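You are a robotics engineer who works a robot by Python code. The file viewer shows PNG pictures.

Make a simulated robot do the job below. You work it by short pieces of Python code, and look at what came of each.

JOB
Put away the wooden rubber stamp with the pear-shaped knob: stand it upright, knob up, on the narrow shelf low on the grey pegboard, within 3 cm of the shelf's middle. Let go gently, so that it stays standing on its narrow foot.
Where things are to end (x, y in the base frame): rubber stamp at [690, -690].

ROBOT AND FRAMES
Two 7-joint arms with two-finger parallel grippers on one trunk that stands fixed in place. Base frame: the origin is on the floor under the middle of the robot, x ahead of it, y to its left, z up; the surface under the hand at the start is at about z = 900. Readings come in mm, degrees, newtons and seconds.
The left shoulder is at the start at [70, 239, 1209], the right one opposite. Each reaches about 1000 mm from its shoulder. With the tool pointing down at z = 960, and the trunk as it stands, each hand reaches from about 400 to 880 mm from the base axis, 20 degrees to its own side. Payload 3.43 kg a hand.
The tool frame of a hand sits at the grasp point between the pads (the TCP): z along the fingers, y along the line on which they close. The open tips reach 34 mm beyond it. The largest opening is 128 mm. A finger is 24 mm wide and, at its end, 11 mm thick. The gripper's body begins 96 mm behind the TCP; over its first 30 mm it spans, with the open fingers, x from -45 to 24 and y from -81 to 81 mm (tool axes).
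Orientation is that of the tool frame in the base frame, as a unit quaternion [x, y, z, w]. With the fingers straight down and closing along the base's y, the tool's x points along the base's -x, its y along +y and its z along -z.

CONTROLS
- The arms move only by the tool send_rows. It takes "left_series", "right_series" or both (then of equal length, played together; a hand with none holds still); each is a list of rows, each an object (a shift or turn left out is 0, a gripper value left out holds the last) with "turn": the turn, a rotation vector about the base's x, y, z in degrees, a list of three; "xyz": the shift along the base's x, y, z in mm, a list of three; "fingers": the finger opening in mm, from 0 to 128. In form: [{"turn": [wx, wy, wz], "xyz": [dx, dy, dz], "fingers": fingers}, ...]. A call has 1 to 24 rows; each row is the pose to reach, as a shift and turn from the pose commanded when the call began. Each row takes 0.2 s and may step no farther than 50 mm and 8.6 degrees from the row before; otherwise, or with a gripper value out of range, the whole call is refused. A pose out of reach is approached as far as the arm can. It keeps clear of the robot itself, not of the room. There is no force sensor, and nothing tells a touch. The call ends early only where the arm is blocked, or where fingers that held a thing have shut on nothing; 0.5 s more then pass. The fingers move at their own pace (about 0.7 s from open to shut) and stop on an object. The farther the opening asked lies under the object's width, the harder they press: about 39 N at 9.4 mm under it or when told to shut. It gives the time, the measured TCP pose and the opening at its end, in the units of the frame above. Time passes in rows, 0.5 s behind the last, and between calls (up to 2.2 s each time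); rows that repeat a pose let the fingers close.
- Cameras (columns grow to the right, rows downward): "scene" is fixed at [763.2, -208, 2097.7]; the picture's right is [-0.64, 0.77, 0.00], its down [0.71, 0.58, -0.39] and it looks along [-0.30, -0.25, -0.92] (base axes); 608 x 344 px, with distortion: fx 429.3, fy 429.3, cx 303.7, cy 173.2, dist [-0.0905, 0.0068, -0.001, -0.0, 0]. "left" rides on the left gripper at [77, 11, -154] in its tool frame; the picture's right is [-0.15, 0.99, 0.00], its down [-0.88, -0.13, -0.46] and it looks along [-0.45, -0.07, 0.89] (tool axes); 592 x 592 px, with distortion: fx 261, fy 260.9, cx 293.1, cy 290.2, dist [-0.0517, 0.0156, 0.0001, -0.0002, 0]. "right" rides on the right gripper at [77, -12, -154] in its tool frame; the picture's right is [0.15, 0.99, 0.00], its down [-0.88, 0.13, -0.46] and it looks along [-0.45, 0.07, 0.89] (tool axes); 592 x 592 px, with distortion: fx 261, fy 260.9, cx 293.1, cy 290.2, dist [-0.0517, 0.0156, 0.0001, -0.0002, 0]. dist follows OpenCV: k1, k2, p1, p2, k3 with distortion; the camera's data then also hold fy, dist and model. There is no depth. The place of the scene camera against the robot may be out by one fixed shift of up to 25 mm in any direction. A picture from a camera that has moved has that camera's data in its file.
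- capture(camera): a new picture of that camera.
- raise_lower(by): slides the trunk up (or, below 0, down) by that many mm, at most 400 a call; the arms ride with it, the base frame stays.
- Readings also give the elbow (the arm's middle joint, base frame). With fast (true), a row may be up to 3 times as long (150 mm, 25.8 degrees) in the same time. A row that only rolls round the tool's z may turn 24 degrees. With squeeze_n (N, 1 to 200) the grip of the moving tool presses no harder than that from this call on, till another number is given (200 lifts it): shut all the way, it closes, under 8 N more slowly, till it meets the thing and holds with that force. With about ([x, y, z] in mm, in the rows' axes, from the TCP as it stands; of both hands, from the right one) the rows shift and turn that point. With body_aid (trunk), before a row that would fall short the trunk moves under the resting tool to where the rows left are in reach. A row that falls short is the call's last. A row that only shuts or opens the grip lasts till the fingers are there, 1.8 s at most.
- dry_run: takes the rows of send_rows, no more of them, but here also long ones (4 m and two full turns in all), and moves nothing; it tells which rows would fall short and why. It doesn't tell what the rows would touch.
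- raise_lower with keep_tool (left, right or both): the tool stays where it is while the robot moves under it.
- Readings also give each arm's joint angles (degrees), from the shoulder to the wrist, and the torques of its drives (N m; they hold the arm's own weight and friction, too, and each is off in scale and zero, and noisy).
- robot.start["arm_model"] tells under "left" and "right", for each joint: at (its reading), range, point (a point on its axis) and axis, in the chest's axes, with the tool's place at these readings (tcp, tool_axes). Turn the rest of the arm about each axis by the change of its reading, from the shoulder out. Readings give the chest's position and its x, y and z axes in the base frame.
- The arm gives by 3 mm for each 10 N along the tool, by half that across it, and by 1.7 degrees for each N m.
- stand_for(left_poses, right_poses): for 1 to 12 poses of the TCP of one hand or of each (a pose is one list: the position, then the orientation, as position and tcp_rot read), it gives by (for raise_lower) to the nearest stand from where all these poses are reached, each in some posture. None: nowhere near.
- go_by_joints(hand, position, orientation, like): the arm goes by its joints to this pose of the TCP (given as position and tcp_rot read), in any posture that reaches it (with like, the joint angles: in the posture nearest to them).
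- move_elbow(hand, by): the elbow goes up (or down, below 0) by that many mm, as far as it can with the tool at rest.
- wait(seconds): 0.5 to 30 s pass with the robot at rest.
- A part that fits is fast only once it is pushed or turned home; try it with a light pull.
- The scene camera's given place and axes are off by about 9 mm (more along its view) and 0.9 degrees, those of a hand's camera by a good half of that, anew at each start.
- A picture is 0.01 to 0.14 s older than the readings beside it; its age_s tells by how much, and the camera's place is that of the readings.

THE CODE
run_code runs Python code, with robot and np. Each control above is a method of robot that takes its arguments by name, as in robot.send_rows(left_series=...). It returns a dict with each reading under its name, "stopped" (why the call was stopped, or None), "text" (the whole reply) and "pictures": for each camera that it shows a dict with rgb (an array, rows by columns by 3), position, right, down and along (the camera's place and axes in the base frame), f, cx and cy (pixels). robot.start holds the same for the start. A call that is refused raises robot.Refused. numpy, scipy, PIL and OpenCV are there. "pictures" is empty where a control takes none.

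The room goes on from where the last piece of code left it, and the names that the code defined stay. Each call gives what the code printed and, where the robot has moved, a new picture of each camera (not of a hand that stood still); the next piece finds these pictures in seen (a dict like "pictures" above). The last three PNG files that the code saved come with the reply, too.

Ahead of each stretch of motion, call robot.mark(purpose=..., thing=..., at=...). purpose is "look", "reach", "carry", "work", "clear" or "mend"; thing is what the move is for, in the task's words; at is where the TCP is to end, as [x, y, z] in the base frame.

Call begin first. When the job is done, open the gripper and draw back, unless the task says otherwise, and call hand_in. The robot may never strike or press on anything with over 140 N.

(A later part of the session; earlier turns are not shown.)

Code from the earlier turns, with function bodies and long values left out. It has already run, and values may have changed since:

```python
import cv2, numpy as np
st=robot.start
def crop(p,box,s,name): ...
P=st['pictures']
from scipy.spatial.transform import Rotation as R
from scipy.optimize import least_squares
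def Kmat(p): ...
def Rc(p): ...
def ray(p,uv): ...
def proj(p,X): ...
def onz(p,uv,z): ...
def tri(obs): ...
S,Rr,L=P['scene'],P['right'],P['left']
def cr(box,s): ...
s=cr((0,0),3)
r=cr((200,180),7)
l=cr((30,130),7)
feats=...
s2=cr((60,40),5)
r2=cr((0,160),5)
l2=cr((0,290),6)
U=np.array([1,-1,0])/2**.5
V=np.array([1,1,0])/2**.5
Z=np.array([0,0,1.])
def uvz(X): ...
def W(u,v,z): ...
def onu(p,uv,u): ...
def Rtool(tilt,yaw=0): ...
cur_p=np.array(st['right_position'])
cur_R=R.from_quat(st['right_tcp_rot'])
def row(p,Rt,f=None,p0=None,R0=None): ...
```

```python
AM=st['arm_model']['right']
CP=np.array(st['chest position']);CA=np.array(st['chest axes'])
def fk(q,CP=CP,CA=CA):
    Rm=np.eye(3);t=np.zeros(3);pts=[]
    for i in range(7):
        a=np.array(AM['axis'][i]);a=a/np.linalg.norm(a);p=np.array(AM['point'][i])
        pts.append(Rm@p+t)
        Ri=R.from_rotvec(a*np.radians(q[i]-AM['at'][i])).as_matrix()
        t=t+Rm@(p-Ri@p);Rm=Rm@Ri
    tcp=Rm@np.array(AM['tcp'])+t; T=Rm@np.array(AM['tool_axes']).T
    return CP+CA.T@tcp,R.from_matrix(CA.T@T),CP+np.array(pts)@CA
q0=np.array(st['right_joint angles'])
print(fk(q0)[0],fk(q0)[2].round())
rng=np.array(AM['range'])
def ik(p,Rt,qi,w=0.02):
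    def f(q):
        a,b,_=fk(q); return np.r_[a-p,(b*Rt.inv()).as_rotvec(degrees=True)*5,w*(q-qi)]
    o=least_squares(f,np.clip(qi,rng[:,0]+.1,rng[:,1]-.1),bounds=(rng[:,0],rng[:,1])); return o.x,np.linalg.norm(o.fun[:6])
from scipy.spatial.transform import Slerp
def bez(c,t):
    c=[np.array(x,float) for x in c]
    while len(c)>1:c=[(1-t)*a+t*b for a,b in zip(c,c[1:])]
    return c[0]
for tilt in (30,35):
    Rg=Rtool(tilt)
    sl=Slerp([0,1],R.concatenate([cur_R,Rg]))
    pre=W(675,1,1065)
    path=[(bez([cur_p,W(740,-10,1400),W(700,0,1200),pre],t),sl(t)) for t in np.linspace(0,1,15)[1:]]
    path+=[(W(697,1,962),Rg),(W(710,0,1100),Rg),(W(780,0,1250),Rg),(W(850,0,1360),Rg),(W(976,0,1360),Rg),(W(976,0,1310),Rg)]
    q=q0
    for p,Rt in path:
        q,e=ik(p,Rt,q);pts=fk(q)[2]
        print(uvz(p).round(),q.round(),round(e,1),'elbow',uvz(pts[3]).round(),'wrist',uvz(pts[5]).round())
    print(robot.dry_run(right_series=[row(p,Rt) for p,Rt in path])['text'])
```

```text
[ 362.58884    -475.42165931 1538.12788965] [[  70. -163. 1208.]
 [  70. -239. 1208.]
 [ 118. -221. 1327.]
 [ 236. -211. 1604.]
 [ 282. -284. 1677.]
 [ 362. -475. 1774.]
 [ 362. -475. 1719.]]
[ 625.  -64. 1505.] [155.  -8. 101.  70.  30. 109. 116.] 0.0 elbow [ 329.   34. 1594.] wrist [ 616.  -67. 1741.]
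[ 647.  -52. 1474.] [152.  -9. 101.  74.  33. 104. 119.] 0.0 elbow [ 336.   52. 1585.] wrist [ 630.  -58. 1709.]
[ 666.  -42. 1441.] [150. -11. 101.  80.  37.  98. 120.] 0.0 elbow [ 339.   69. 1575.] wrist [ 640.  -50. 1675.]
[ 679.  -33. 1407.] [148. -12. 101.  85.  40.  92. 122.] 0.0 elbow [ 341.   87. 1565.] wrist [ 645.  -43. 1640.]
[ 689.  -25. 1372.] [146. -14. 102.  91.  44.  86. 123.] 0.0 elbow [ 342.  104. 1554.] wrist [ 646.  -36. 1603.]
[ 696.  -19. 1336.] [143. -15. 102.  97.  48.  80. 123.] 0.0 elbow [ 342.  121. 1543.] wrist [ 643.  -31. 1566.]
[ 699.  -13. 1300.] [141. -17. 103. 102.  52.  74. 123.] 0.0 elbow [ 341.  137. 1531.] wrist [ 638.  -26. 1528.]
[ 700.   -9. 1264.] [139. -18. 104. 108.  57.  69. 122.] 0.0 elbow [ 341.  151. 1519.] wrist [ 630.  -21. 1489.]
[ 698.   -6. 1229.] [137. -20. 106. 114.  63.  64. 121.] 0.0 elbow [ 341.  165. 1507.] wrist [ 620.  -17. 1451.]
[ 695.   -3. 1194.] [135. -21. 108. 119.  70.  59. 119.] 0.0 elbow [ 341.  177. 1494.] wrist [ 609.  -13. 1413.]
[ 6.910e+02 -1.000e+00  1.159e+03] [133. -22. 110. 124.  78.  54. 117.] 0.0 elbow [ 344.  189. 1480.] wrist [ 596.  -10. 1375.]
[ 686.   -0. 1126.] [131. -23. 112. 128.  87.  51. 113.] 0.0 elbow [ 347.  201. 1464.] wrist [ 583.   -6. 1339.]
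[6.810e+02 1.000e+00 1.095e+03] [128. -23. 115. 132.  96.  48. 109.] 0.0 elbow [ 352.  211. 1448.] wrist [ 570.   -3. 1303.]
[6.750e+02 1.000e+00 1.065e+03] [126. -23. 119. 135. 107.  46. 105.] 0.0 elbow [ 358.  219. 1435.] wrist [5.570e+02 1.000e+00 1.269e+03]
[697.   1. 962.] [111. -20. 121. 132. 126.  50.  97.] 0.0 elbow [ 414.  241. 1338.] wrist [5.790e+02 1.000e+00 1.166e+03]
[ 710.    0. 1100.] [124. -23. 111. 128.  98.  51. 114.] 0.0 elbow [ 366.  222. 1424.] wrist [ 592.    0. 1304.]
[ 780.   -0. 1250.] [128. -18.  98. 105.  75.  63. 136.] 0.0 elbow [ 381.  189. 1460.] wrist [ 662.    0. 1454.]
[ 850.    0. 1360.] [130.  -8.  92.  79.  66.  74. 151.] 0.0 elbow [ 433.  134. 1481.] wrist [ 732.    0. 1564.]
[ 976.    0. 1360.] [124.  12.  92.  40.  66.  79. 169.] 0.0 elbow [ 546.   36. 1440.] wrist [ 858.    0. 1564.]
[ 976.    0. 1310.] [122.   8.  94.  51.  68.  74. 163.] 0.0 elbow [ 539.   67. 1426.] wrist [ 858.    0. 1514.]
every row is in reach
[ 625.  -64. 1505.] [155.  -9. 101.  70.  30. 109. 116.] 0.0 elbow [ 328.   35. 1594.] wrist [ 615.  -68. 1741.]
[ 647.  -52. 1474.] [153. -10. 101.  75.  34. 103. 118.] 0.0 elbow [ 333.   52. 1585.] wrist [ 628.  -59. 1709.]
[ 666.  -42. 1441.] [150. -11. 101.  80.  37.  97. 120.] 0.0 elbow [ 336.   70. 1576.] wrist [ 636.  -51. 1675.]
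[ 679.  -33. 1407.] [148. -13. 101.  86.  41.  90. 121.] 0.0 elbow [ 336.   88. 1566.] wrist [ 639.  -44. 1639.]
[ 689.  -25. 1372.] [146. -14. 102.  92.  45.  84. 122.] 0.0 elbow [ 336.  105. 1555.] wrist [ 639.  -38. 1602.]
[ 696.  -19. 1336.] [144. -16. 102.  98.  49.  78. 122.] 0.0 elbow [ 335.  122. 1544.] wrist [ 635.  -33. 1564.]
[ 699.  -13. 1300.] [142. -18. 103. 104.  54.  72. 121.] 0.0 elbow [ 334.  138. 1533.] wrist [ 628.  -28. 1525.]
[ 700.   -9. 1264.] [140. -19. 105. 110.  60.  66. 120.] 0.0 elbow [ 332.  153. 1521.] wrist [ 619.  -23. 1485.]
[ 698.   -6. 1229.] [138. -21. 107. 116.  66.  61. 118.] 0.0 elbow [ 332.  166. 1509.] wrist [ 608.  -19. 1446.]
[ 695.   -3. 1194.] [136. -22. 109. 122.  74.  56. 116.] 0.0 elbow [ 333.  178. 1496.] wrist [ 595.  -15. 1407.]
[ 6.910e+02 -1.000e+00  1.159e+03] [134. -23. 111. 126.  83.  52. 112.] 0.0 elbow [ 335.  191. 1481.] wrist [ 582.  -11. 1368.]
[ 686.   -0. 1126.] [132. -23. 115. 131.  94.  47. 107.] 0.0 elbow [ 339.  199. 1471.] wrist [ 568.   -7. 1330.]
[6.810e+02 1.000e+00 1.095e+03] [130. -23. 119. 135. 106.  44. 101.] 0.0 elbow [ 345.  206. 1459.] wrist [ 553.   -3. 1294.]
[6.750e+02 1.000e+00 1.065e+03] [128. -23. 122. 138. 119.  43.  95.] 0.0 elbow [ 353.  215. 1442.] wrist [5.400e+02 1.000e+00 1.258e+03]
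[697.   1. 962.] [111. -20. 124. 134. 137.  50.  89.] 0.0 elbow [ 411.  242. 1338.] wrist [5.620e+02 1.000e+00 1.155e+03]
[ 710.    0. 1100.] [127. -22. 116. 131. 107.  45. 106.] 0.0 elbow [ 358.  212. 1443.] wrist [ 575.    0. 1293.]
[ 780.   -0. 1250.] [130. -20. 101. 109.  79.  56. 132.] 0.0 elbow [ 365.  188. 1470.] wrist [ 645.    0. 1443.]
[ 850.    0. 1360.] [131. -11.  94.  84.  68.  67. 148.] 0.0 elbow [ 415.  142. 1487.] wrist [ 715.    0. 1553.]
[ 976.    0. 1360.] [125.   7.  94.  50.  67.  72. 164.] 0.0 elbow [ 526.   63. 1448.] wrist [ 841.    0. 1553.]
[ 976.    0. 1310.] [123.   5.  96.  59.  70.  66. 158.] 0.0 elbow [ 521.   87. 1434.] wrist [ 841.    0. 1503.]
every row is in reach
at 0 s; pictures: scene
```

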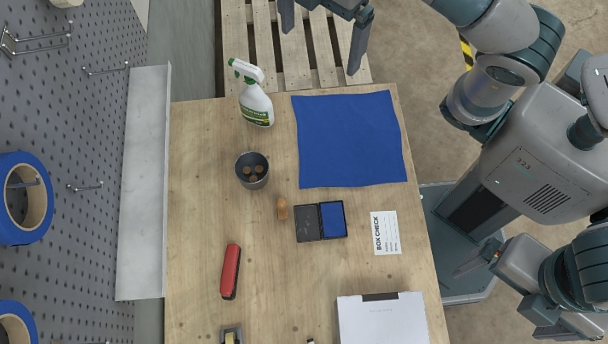

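```python
np.set_printoptions(suppress=True,linewidth=170)
def swivel(pts):
    sh,el,wr=pts[1],pts[3],pts[5];n=(wr-sh)/np.linalg.norm(wr-sh)
    up=Z-n*(n@Z);up/=np.linalg.norm(up);rt=np.cross(n,up);e=el-sh
    return np.degrees(np.arctan2(e@rt,e@up))
def iks(p,Rt,sw,qi):
    def f(q):
        a,b,pts=fk(q); return np.r_[a-p,(b*Rt.inv()).as_rotvec(degrees=True)*5,(swivel(pts)-sw)*2]
    o=least_squares(f,qi); return o.x,np.linalg.norm(o.fun)
Rg=Rtool(35)
for name,p,qi in [('pre',W(680,1,1065),[128,-23,122,138,119,43,95]),('grasp',W(697,1,962),[111,-20,124,134,137,50,89]),('shelf',W(976,0,1310),[123,5,96,59,70,66,158])]:
    q=np.array(qi,float);print(name,swivel(fk(q)[2]))
    for sw in range(-60,150,20):
        q,e=iks(p,Rg,sw,q); print(sw,q.round(),round(e,1),'OK' if ((q>rng[:,0])&(q<rng[:,1])).all() else '--',fk(q)[2][3].round())
print(swivel(fk(q0)[2]))
```

```text
pre -53.6488173576677
-60 [122. -25. 116. 137. 117.  48. 100.] 0.0 -- [ 416.  -84. 1411.]
-40 [137. -16. 133. 137. 127.  31.  83.] 0.0 OK [ 374. -146. 1498.]
-20 [147.  -3. 147. 137. 159.  19.  46.] 0.0 OK [ 325. -232. 1554.]
0 [155.  11. 158. 137. 214.  21. -15.] 0.0 -- [ 275. -334. 1574.]
20 [160.  27. 168. 137. 237.  36. -44.] 0.0 -- [ 231. -437. 1554.]
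40 [162.  43. 178. 137. 245.  53. -58.] 0.0 -- [ 197. -531. 1498.]
60 [160.  59. 192. 137. 246.  71. -67.] 0.0 -- [ 178. -603. 1411.]
80 [143.  74. 219. 137. 245.  89. -76.] 0.0 -- [ 175. -645. 1304.]
100 [ 75.  78. 298. 137. 241. 107. -85.] 0.0 -- [ 190. -652. 1191.]
120 [ 41.  65. 341. 137. 234. 124. -96.] 0.0 -- [ 220. -622. 1084.]
140 [  36.   49.  357.  137.  219.  138. -114.] 0.0 -- [ 262. -561.  998.]
grasp -58.31764369523914
-60 [110. -21. 123. 134. 136.  51.  91.] 0.0 OK [ 463. -114. 1330.]
-40 [122. -10. 138. 134. 149.  39.  69.] 0.0 OK [ 443. -185. 1416.]
-20 [132.   3. 150. 134. 172.  32.  36.] 0.0 -- [ 408. -277. 1472.]
0 [138.  18. 161. 134. 200.  34.  -1.] 0.0 -- [ 362. -379. 1491.]
20 [143.  33. 171. 134. 218.  44. -28.] 0.0 -- [ 311. -479. 1472.]
40 [144.  49. 182. 134. 227.  57. -47.] 0.0 -- [ 261. -564. 1416.]
60 [139.  65. 199. 134. 230.  72. -62.] 0.0 -- [ 218. -624. 1330.]
80 [105.  78. 243. 134. 229.  87. -74.] 0.0 -- [ 188. -652. 1224.]
100 [ 36.  74. 322. 134. 225. 102. -88.] 0.0 -- [ 173. -645. 1112.]
120 [  20.   59.  349.  134.  216.  115. -104.] 0.0 -- [ 176. -604. 1007.]
140 [  18.   43.  362.  134.  203.  124. -123.] 0.0 -- [ 196. -532.  921.]
shelf -66.68114732378748
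-60 [125.   5. 102.  59.  63.  63. 160.] 0.0 OK [ 419. -310. 1449.]
-40 [134.   8. 119.  59.  43.  54. 168.] 0.0 OK [ 385. -330. 1487.]
-20 [141.  14. 136.  59.  18.  48. 180.] 0.0 -- [ 349. -363. 1512.]
0 [146.  21. 152.  59.  -8.  47. 195.] 0.0 -- [ 315. -405. 1520.]
20 [149.  29. 169.  59. -34.  51. 208.] 0.0 -- [ 288. -452. 1512.]
40 [150.  38. 187.  59. -56.  59. 218.] 0.0 -- [ 271. -498. 1487.]
60 [146.  46. 207.  59. -75.  69. 223.] 0.0 -- [ 266. -537. 1449.]
80 [138.  53. 231.  59. -92.  80. 224.] 0.0 -- [ 273. -565. 1402.]
100 [ 124.   56.  261.   59. -109.   91.  222.] 0.0 -- [ 292. -578. 1352.]
120 [ 109.   55.  292.   59. -126.  101.  217.] 0.0 -- [ 321. -574. 1305.]
140 [  97.   50.  319.   59. -145.  108.  209.] 0.0 -- [ 355. -555. 1267.]
-44.94249473911916
at 0 s; pictures: none, as the robot has not moved
```

```python
Rg=Rtool(35)
LOG=[]
def mkrows(ctrl,R1,f0=None,f1=None,vmax=46,nmin=2):
    ctrl=[cur_p]+list(ctrl)
    ts=np.linspace(0,1,400);pp=np.array([bez(ctrl,t) for t in ts]);al=np.r_[0,np.cumsum(np.linalg.norm(np.diff(pp,axis=0),axis=1))]
    sl=Slerp([0,1],R.concatenate([cur_R,R1]));ang=np.degrees((R1*cur_R.inv()).magnitude())
    for n in range(nmin,25):
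        w=np.minimum(1,np.minimum(np.arange(1,n+1),np.arange(n,0,-1))/2.2);sv=np.cumsum(w)/w.sum();m=w.max()/w.sum()
        if m*al[-1]<=vmax and m*ang<=8.3:break
    rows=[]
    for x in np.clip(sv,0,1):
        t=np.interp(x*al[-1],al,ts)
        rows.append(row(bez(ctrl,t),sl(x),None if f1 is None else f0+(f1-f0)*x))
    return rows
def send(rows,**k):
    global cur_p,cur_R
    o=robot.send_rows(right_series=rows,**k)
    cur_p=cur_p+np.array(rows[-1].get('xyz',[0,0,0]));cur_R=R.from_rotvec(rows[-1].get('turn',[0,0,0]),degrees=True)*cur_R
    LOG.append(o);print(o['text']);print('stopped',o['stopped'],'cmd',uvz(cur_p).round(1),'meas',uvz(o['right_position']).round(1),'rot err',(R.from_quat(o['right_tcp_rot'])*cur_R.inv()).as_rotvec(degrees=True).round(2))
    return o
Rmid=Slerp([0,1],R.concatenate([cur_R,Rg]))(0.75)
rows=mkrows([W(690,-35,1470),W(715,-10,1320)],Rmid,128,100)
d=robot.dry_run(right_series=rows+[row(W(705,0,1180),Rg),row(W(690,1,1065),Rg),row(W(697,1,962),Rg)]);print(len(rows),d['text'])
if 'every row' in d['text']:
    robot.mark(purpose='reach',thing='wooden rubber stamp',at=[494,-492,962])
    o=send(rows)
```

```text
7 right hand would fall short: row 10 (row 10: the arm would meet the robot's body; short by 58.0 mm and 0.0 degrees; another posture of the arm reaches the last pose; with body_aid the robot looks for a place from which the rows are in reach)
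at 0 s; pictures: scene
```

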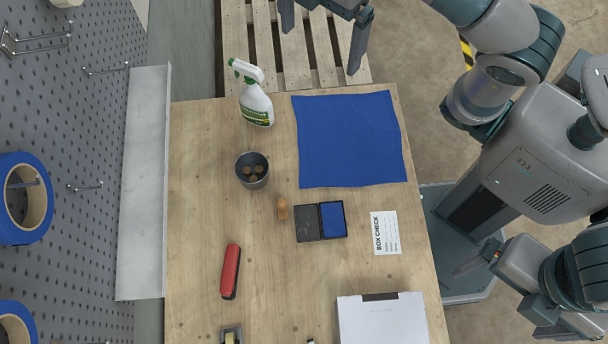

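```python
for tilt in (30,35):
  for yaw in (0,10,20,30):
    Rt=Rtool(tilt,yaw)
    Rm_=Slerp([0,1],R.concatenate([cur_R,Rt]))(0.85)
    rows=mkrows([W(690,-45,1470),W(715,-20,1320)],Rm_,128,100)
    res=[]
    for dv in (0,20,40):
        tail=[W(705,-10,1180),W(685,-5+dv,1065),W(697,1+dv,955),W(705,dv,1100),W(780,0,1280),W(860,0,1360),W(976,0,1360),W(976,0,1305),W(880,-20,1400)]
        d=robot.dry_run(right_series=rows+[row(p,Rt) for p in tail]);res.append(d['text'][:110])
    print(tilt,yaw,len(rows),res)
```

```text
30 0 7 ["right hand would fall short: row 10 (row 10: the arm would meet the robot's body; short by 73.0 mm and 0.0 deg", "right hand would fall short: row 9, 10 (row 9: the arm would meet the robot's body; short by 4.0 mm and 0.0 de", "right hand would fall short: row 9, 10 (row 9: the arm would meet the robot's body; short by 21.0 mm and 0.0 d"]
30 10 7 ['every row is in reach', 'every row is in reach', 'every row is in reach']
30 20 7 ['every row is in reach', 'every row is in reach', 'every row is in reach']
30 30 7 ['every row is in reach', 'every row is in reach', 'every row is in reach']
35 0 8 ['every row is in reach', 'every row is in reach', 'every row is in reach']
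35 10 7 ["right hand would fall short: row 10 (row 10: the arm would meet the robot's body; short by 56.0 mm and 0.0 deg", "right hand would fall short: row 10 (row 10: the arm would meet the robot's body; short by 86.0 mm and 0.0 deg", "right hand would fall short: row 9, 10 (row 9: the arm would meet the robot's body; short by 14.0 mm and 0.0 d"]
35 20 7 ['every row is in reach', 'every row is in reach', 'every row is in reach']
35 30 7 ['every row is in reach', 'every row is in reach', 'every row is in reach']
at 0 s; pictures: scene
```

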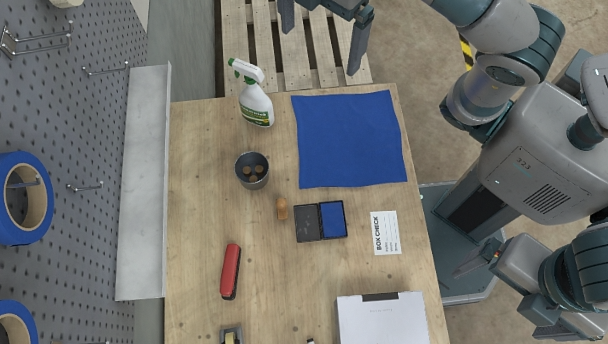

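```python
Rg=Rtool(34,20)
Rmid=Slerp([0,1],R.concatenate([cur_R,Rg]))(0.85)
rows=mkrows([W(690,-45,1470),W(715,-20,1320)],Rmid,128,100)
d=robot.dry_run(right_series=rows+[row(W(705,-15,1180),Rg),row(W(680,-10,1065),Rg),row(W(697,1,962),Rg)]);print(len(rows),d['text'])
if 'every row' in d['text']:
    robot.mark(purpose='reach',thing='wooden rubber stamp',at=[494,-492,962])
    o=send(rows)
```

```text
7 every row is in reach
time_s: 3.1
left_position: [522.2, -21.6, 1491.5]
left_tcp_rot: [0.001, 1.0, 0.0, -0.002]
left_grip_width: 127.8
left_joint angles: [147.3, -2.8, -112.8, 44.7, -32.2, 115.0, -131.2]
left_joint torques: [20.1, 6.83, 2.33, -4.34, -0.02, -0.32, 0.03]
left_elbow: [309.8, 188.6, 1559.4]
right_position: [491.9, -516.5, 1323.9]
right_tcp_rot: [0.176, 0.953, -0.055, 0.242]
right_grip_width: 98.7
right_joint angles: [151.9, -16.0, 109.8, 108.4, 57.9, 61.9, 117.3]
right_joint torques: [15.72, -3.07, -4.93, -7.15, 0.14, -0.07, -0.05]
right_elbow: [276.6, -150.5, 1574.5]
right joints allow a turn about the tool's z of: [0.0, -310.0]
trunk travel left (down, up): [-689.0, 251.0]
chest position: [4.2, -0.7, 1208.3]
chest axes: [[1.0, 0.0, -0.0032], [0.0, 1.0, 0.0008], [0.0032, -0.0008, 1.0]]
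stopped None cmd [ 715.  -20. 1320.] meas [ 713.   -17.4 1323.9] rot err [-0.07  0.29  0.1 ]
at 3 s; pictures: scene, right
```

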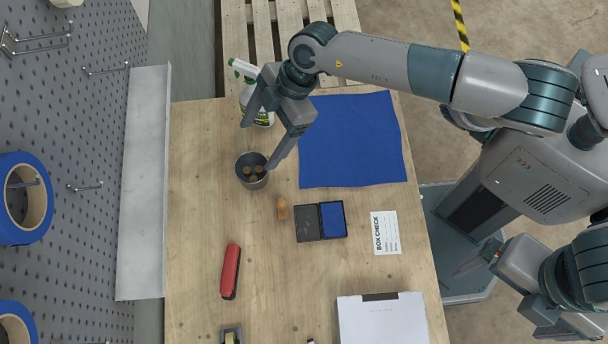

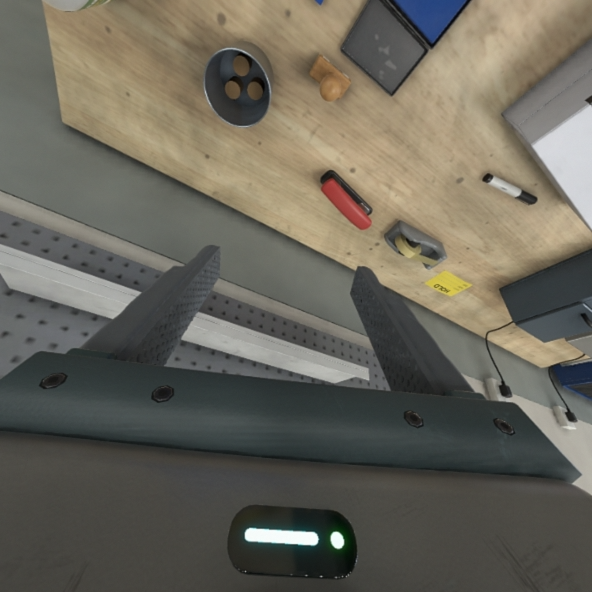

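```python
c1=robot.capture(camera='right');print(c1['text']);R1=c1['pictures']['right'];S1=seen['scene']
print({k:v for k,v in R1.items() if k!='rgb'},seen['right']['position'])
crop(R1,(190,0,450,240),5,'a.png')
crop(R1,(0,200,160,360),8,'b.png')
crop(R1,(230,310,400,400),8,'c.png')
```

```text
taken
{'position': array([ 358. , -473.7, 1421.1]), 'right': array([ 0.2384,  0.967 , -0.0895]), 'down': array([ 0.5683, -0.0642,  0.8203]), 'along': array([ 0.7875, -0.2464, -0.5649]), 'f': 261.0, 'cx': 293.1, 'cy': 290.2, 'fy': 260.9, 'dist': array([-0.0517,  0.0156,  0.0001, -0.0002,  0.    ]), 'model': 'radial', 'age_s': 0.055} [ 358.  -473.7 1421.1]
at 3 s; pictures: a.png, b.png, c.png
```

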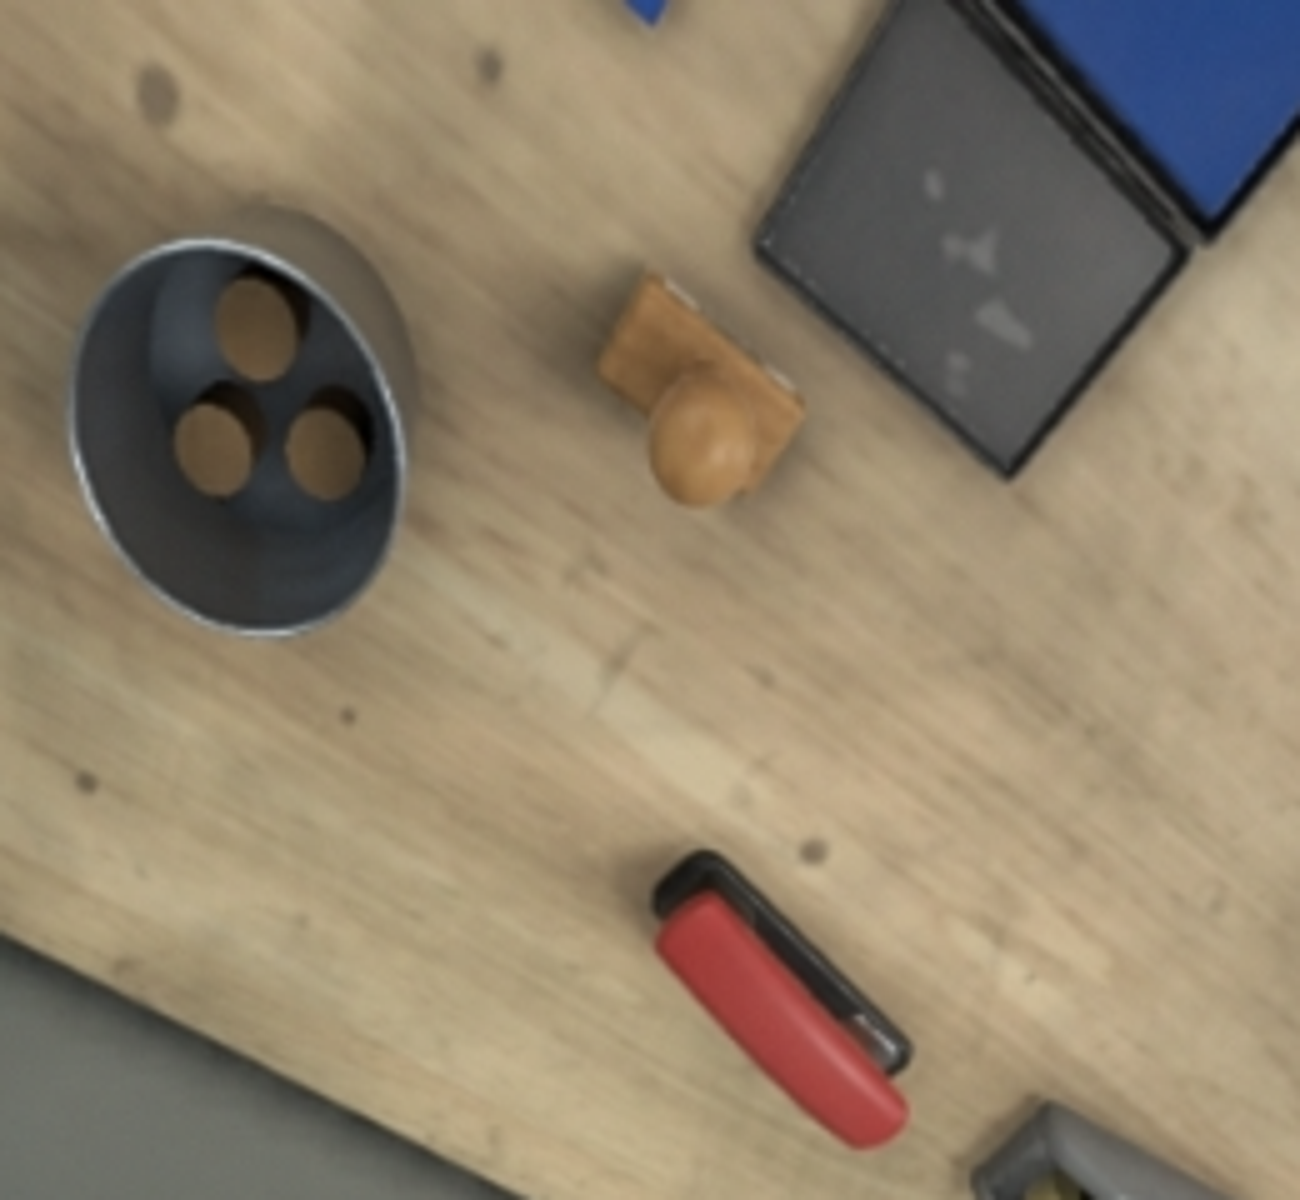

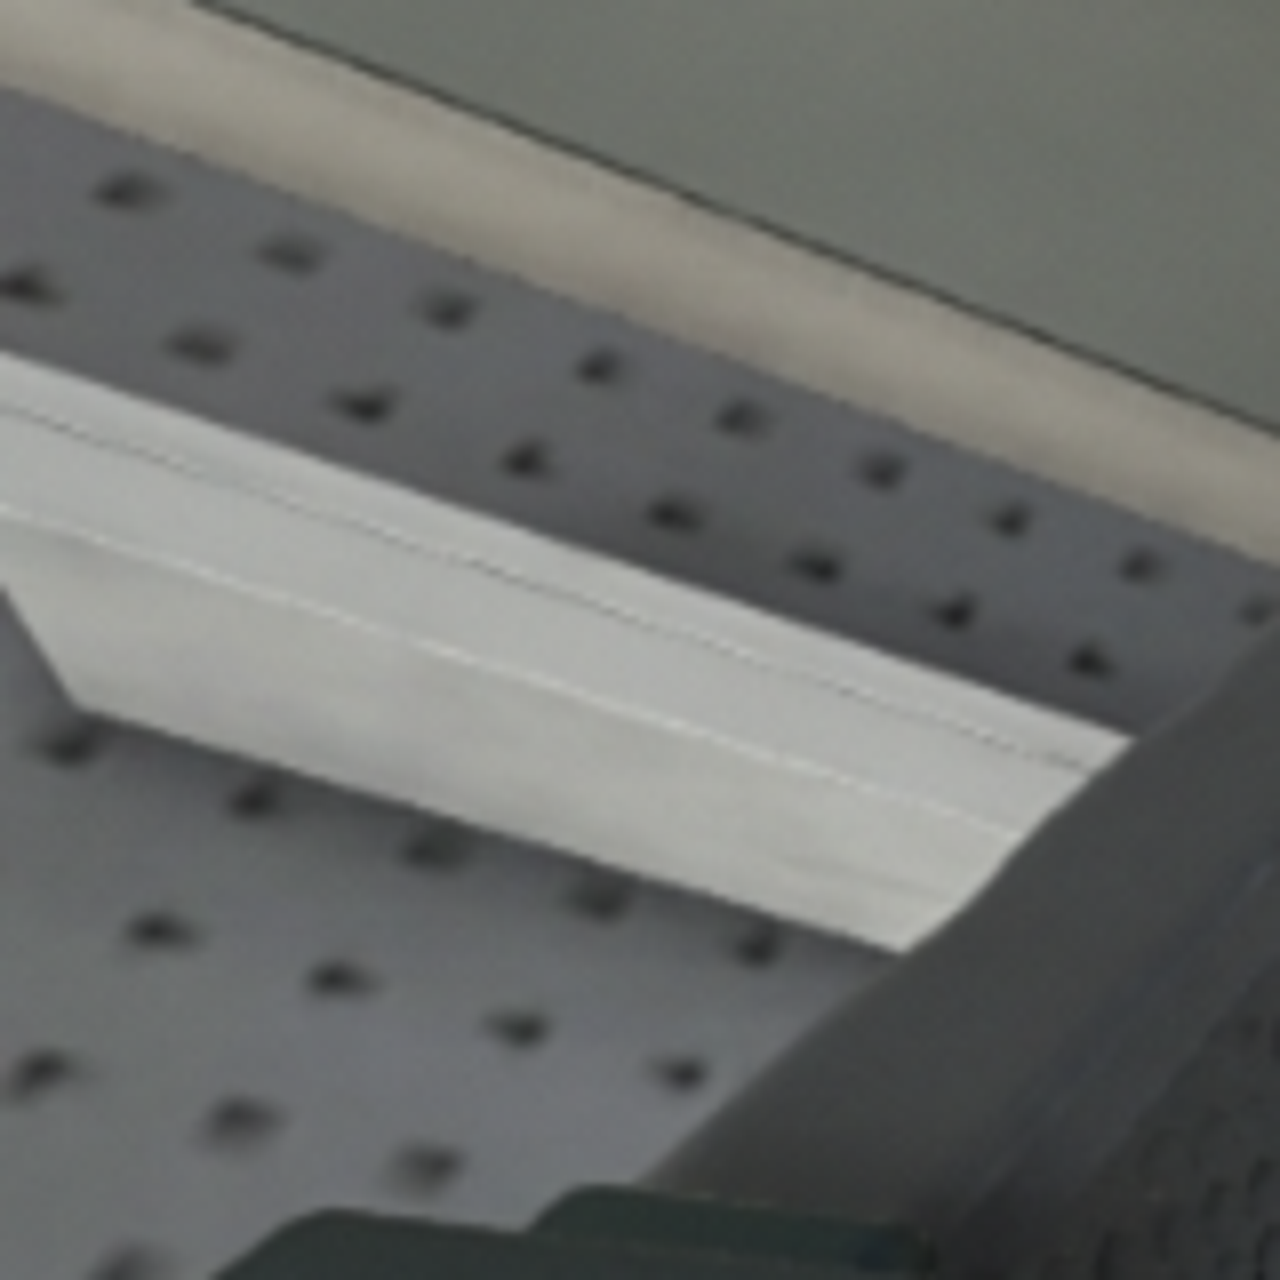

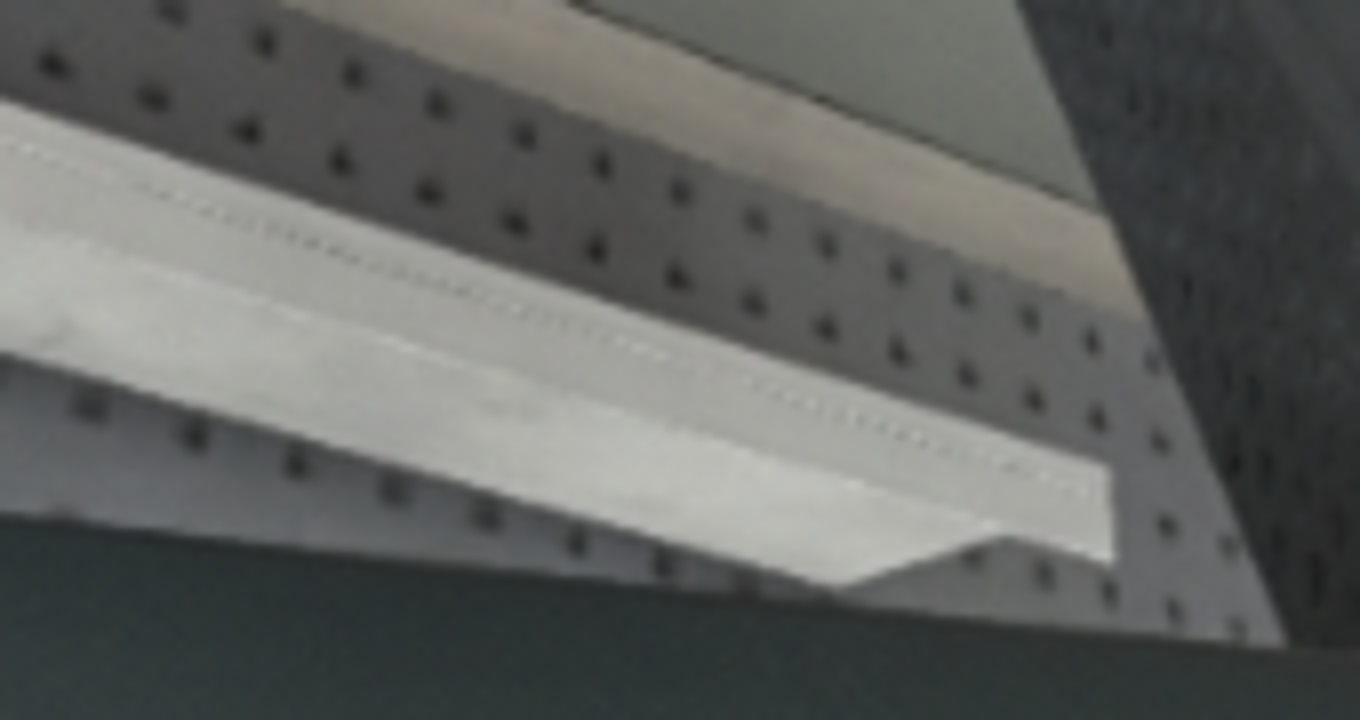

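```python
a1=cr((190,0),5);b1=cr((0,200),8);c1_=cr((230,310),8)
for k,q in {'cloth':a1(654,27),'knot1':a1(157,95),'knot2':a1(489,67),'lidA':a1(752,250),'lidB':a1(1009,483),'knob':a1(702,446)}.items():
    X,e=tri([(Rr,feats[k][1]),(R1,q),(L,feats[k][2])]);print(k,uvz(X).round(1),e, uvz(onz(R1,q,900 if k!='knob' else 960)).round(1))
X,e=tri([(Rr,r2(196,560)),(R1,b1(80,709))]);print(uvz(X),e)
X,e=tri([(S,s2(276,1303)),(R1,c1_(835,589))]);print(uvz(X),e)
# tool pose from camera
Rt0=R.from_quat(st['right_tcp_rot']); print(Rt0.inv().apply(Rr['position']-np.array(st['right_position'])), (Rt0.inv().as_matrix()@Rc(Rr).T).T)
Rt1=R.from_quat(o['right_tcp_rot']); print(Rt1.inv().apply(R1['position']-np.array(o['right_position'])), cur_R.inv().apply(R1['position']-cur_p),(Rt1.inv().as_matrix()@Rc(R1).T).T)
```

```text
cloth [643.1 -58.2 901.9] [array([ 0.8, -2.2]), array([ 0.6, -1.5]), array([0.1, 3.2])] [644.9 -57.9 900. ]
knot1 [ 730.6 -173.1  897.7] [array([ 0.9, -2.6]), array([ 0.4, -1.5]), array([0.1, 3.6])] [ 731.7 -172.7  900. ]
knot2 [674.4 -93.  898.4] [array([ 0.9, -2.5]), array([ 0.5, -1.5]), array([0.1, 3.6])] [675.8 -92.9 900. ]
lidA [664.9  -5.7 904.2] [array([ 0.9, -2.4]), array([ 0.8, -1.2]), array([-0.1,  3.3])] [667.2  -5.2 900. ]
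lidB [664.7 102.5 904.5] [array([ 1. , -2.2]), array([ 0.8, -1.8]), array([-0.3,  3.6])] [667.9 105.  900. ]
knob [698.3   1.5 962.2] [array([ 0.9, -2.4]), array([ 0.8, -1.7]), array([-0.2,  3.6])] [701.1   2.1 960. ]
[1026.22407154 -275.13524856 1264.7       ] [array([-0.3, -1.1]), array([1.6, 1.1])]
[1035.20432766  269.8319477  1266.4       ] [array([1.4, 1.2]), array([-1.6,  0.6])]
[  77.6  -11.9 -153. ] [[ 0.1457  0.9894 -0.0013]
 [-0.8806  0.1291 -0.4558]
 [-0.4509  0.0676  0.8901]]
[  76.46833451  -10.46082932 -152.48624485] [  74.53223736   -7.31146538 -156.64253161] [[ 0.1456546   0.98930204  0.00014824]
 [-0.8803606   0.12966785 -0.45621277]
 [-0.45133416  0.0663465   0.88987462]]
at 3 s; pictures: none, as the robot has not moved
```

```python
rows=mkrows([W(705,-15,1180),W(678,-6,1045)],Rg,100,66)
d=robot.dry_run(right_series=rows+[row(W(697,1,962),Rg)]);print(len(rows),d['text'])
if 'every row' in d['text']:
    o=send(rows)
```

```text
8 every row is in reach
time_s: 5.3
left_position: [521.2, -21.1, 1491.4]
left_tcp_rot: [0.001, 1.0, 0.0, -0.002]
left_grip_width: 127.8
left_joint angles: [147.4, -2.7, -112.8, 44.9, -32.2, 114.9, -131.1]
left_joint torques: [19.44, 7.62, 2.59, -4.26, -0.01, -0.44, 0.02]
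left_elbow: [309.3, 189.4, 1562.4]
right_position: [472.5, -482.4, 1046.2]
right_tcp_rot: [0.207, 0.933, -0.067, 0.286]
right_grip_width: 65.8
right_joint angles: [133.9, -9.2, 127.7, 139.8, 123.3, 48.4, 60.9]
right_joint torques: [18.14, -1.81, -4.48, -2.94, 0.22, 0.42, -0.06]
right_elbow: [388.6, -196.4, 1492.8]
right joints allow a turn about the tool's z of: [150.0, -270.0]
trunk travel left (down, up): [-689.0, 251.0]
chest position: [4.0, -1.3, 1209.5]
chest axes: [[1.0, -0.0001, -0.0033], [0.0001, 1.0, 0.0008], [0.0033, -0.0008, 1.0]]
stopped None cmd [ 678.   -6. 1045.] meas [ 675.2   -7.  1046.2] rot err [-0.42  0.01 -0.13]
at 5 s; pictures: scene, right
```

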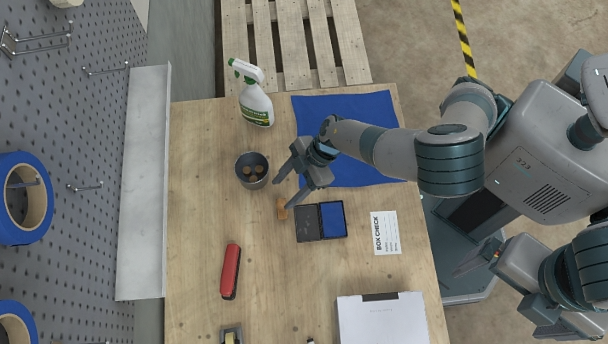

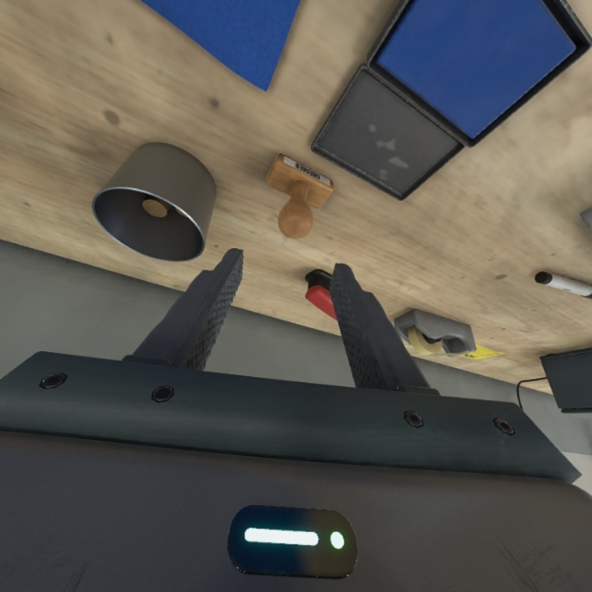

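```python
def avgcap(cam,n=5):
    ps=[robot.capture(camera=cam)['pictures'][cam] for i in range(n)]
    p=dict(ps[-1]);p['rgb']=np.mean([x['rgb'] for x in ps],0).round().astype(np.uint8);print([x['position'] for x in ps][::n-1]);return p
R2=avgcap('right');S2=seen['scene']
crop(R2,(210,130,370,290),8,'a.png')
crop(R2,(0,0,592,400),3,'b.png')
crop(R1,(0,0,592,400),3,'c.png')
```

```text
[array([ 331.6, -427.9, 1130.6]), array([ 331.6, -427.9, 1130.6])]
at 5 s; pictures: a.png, b.png, c.png
```

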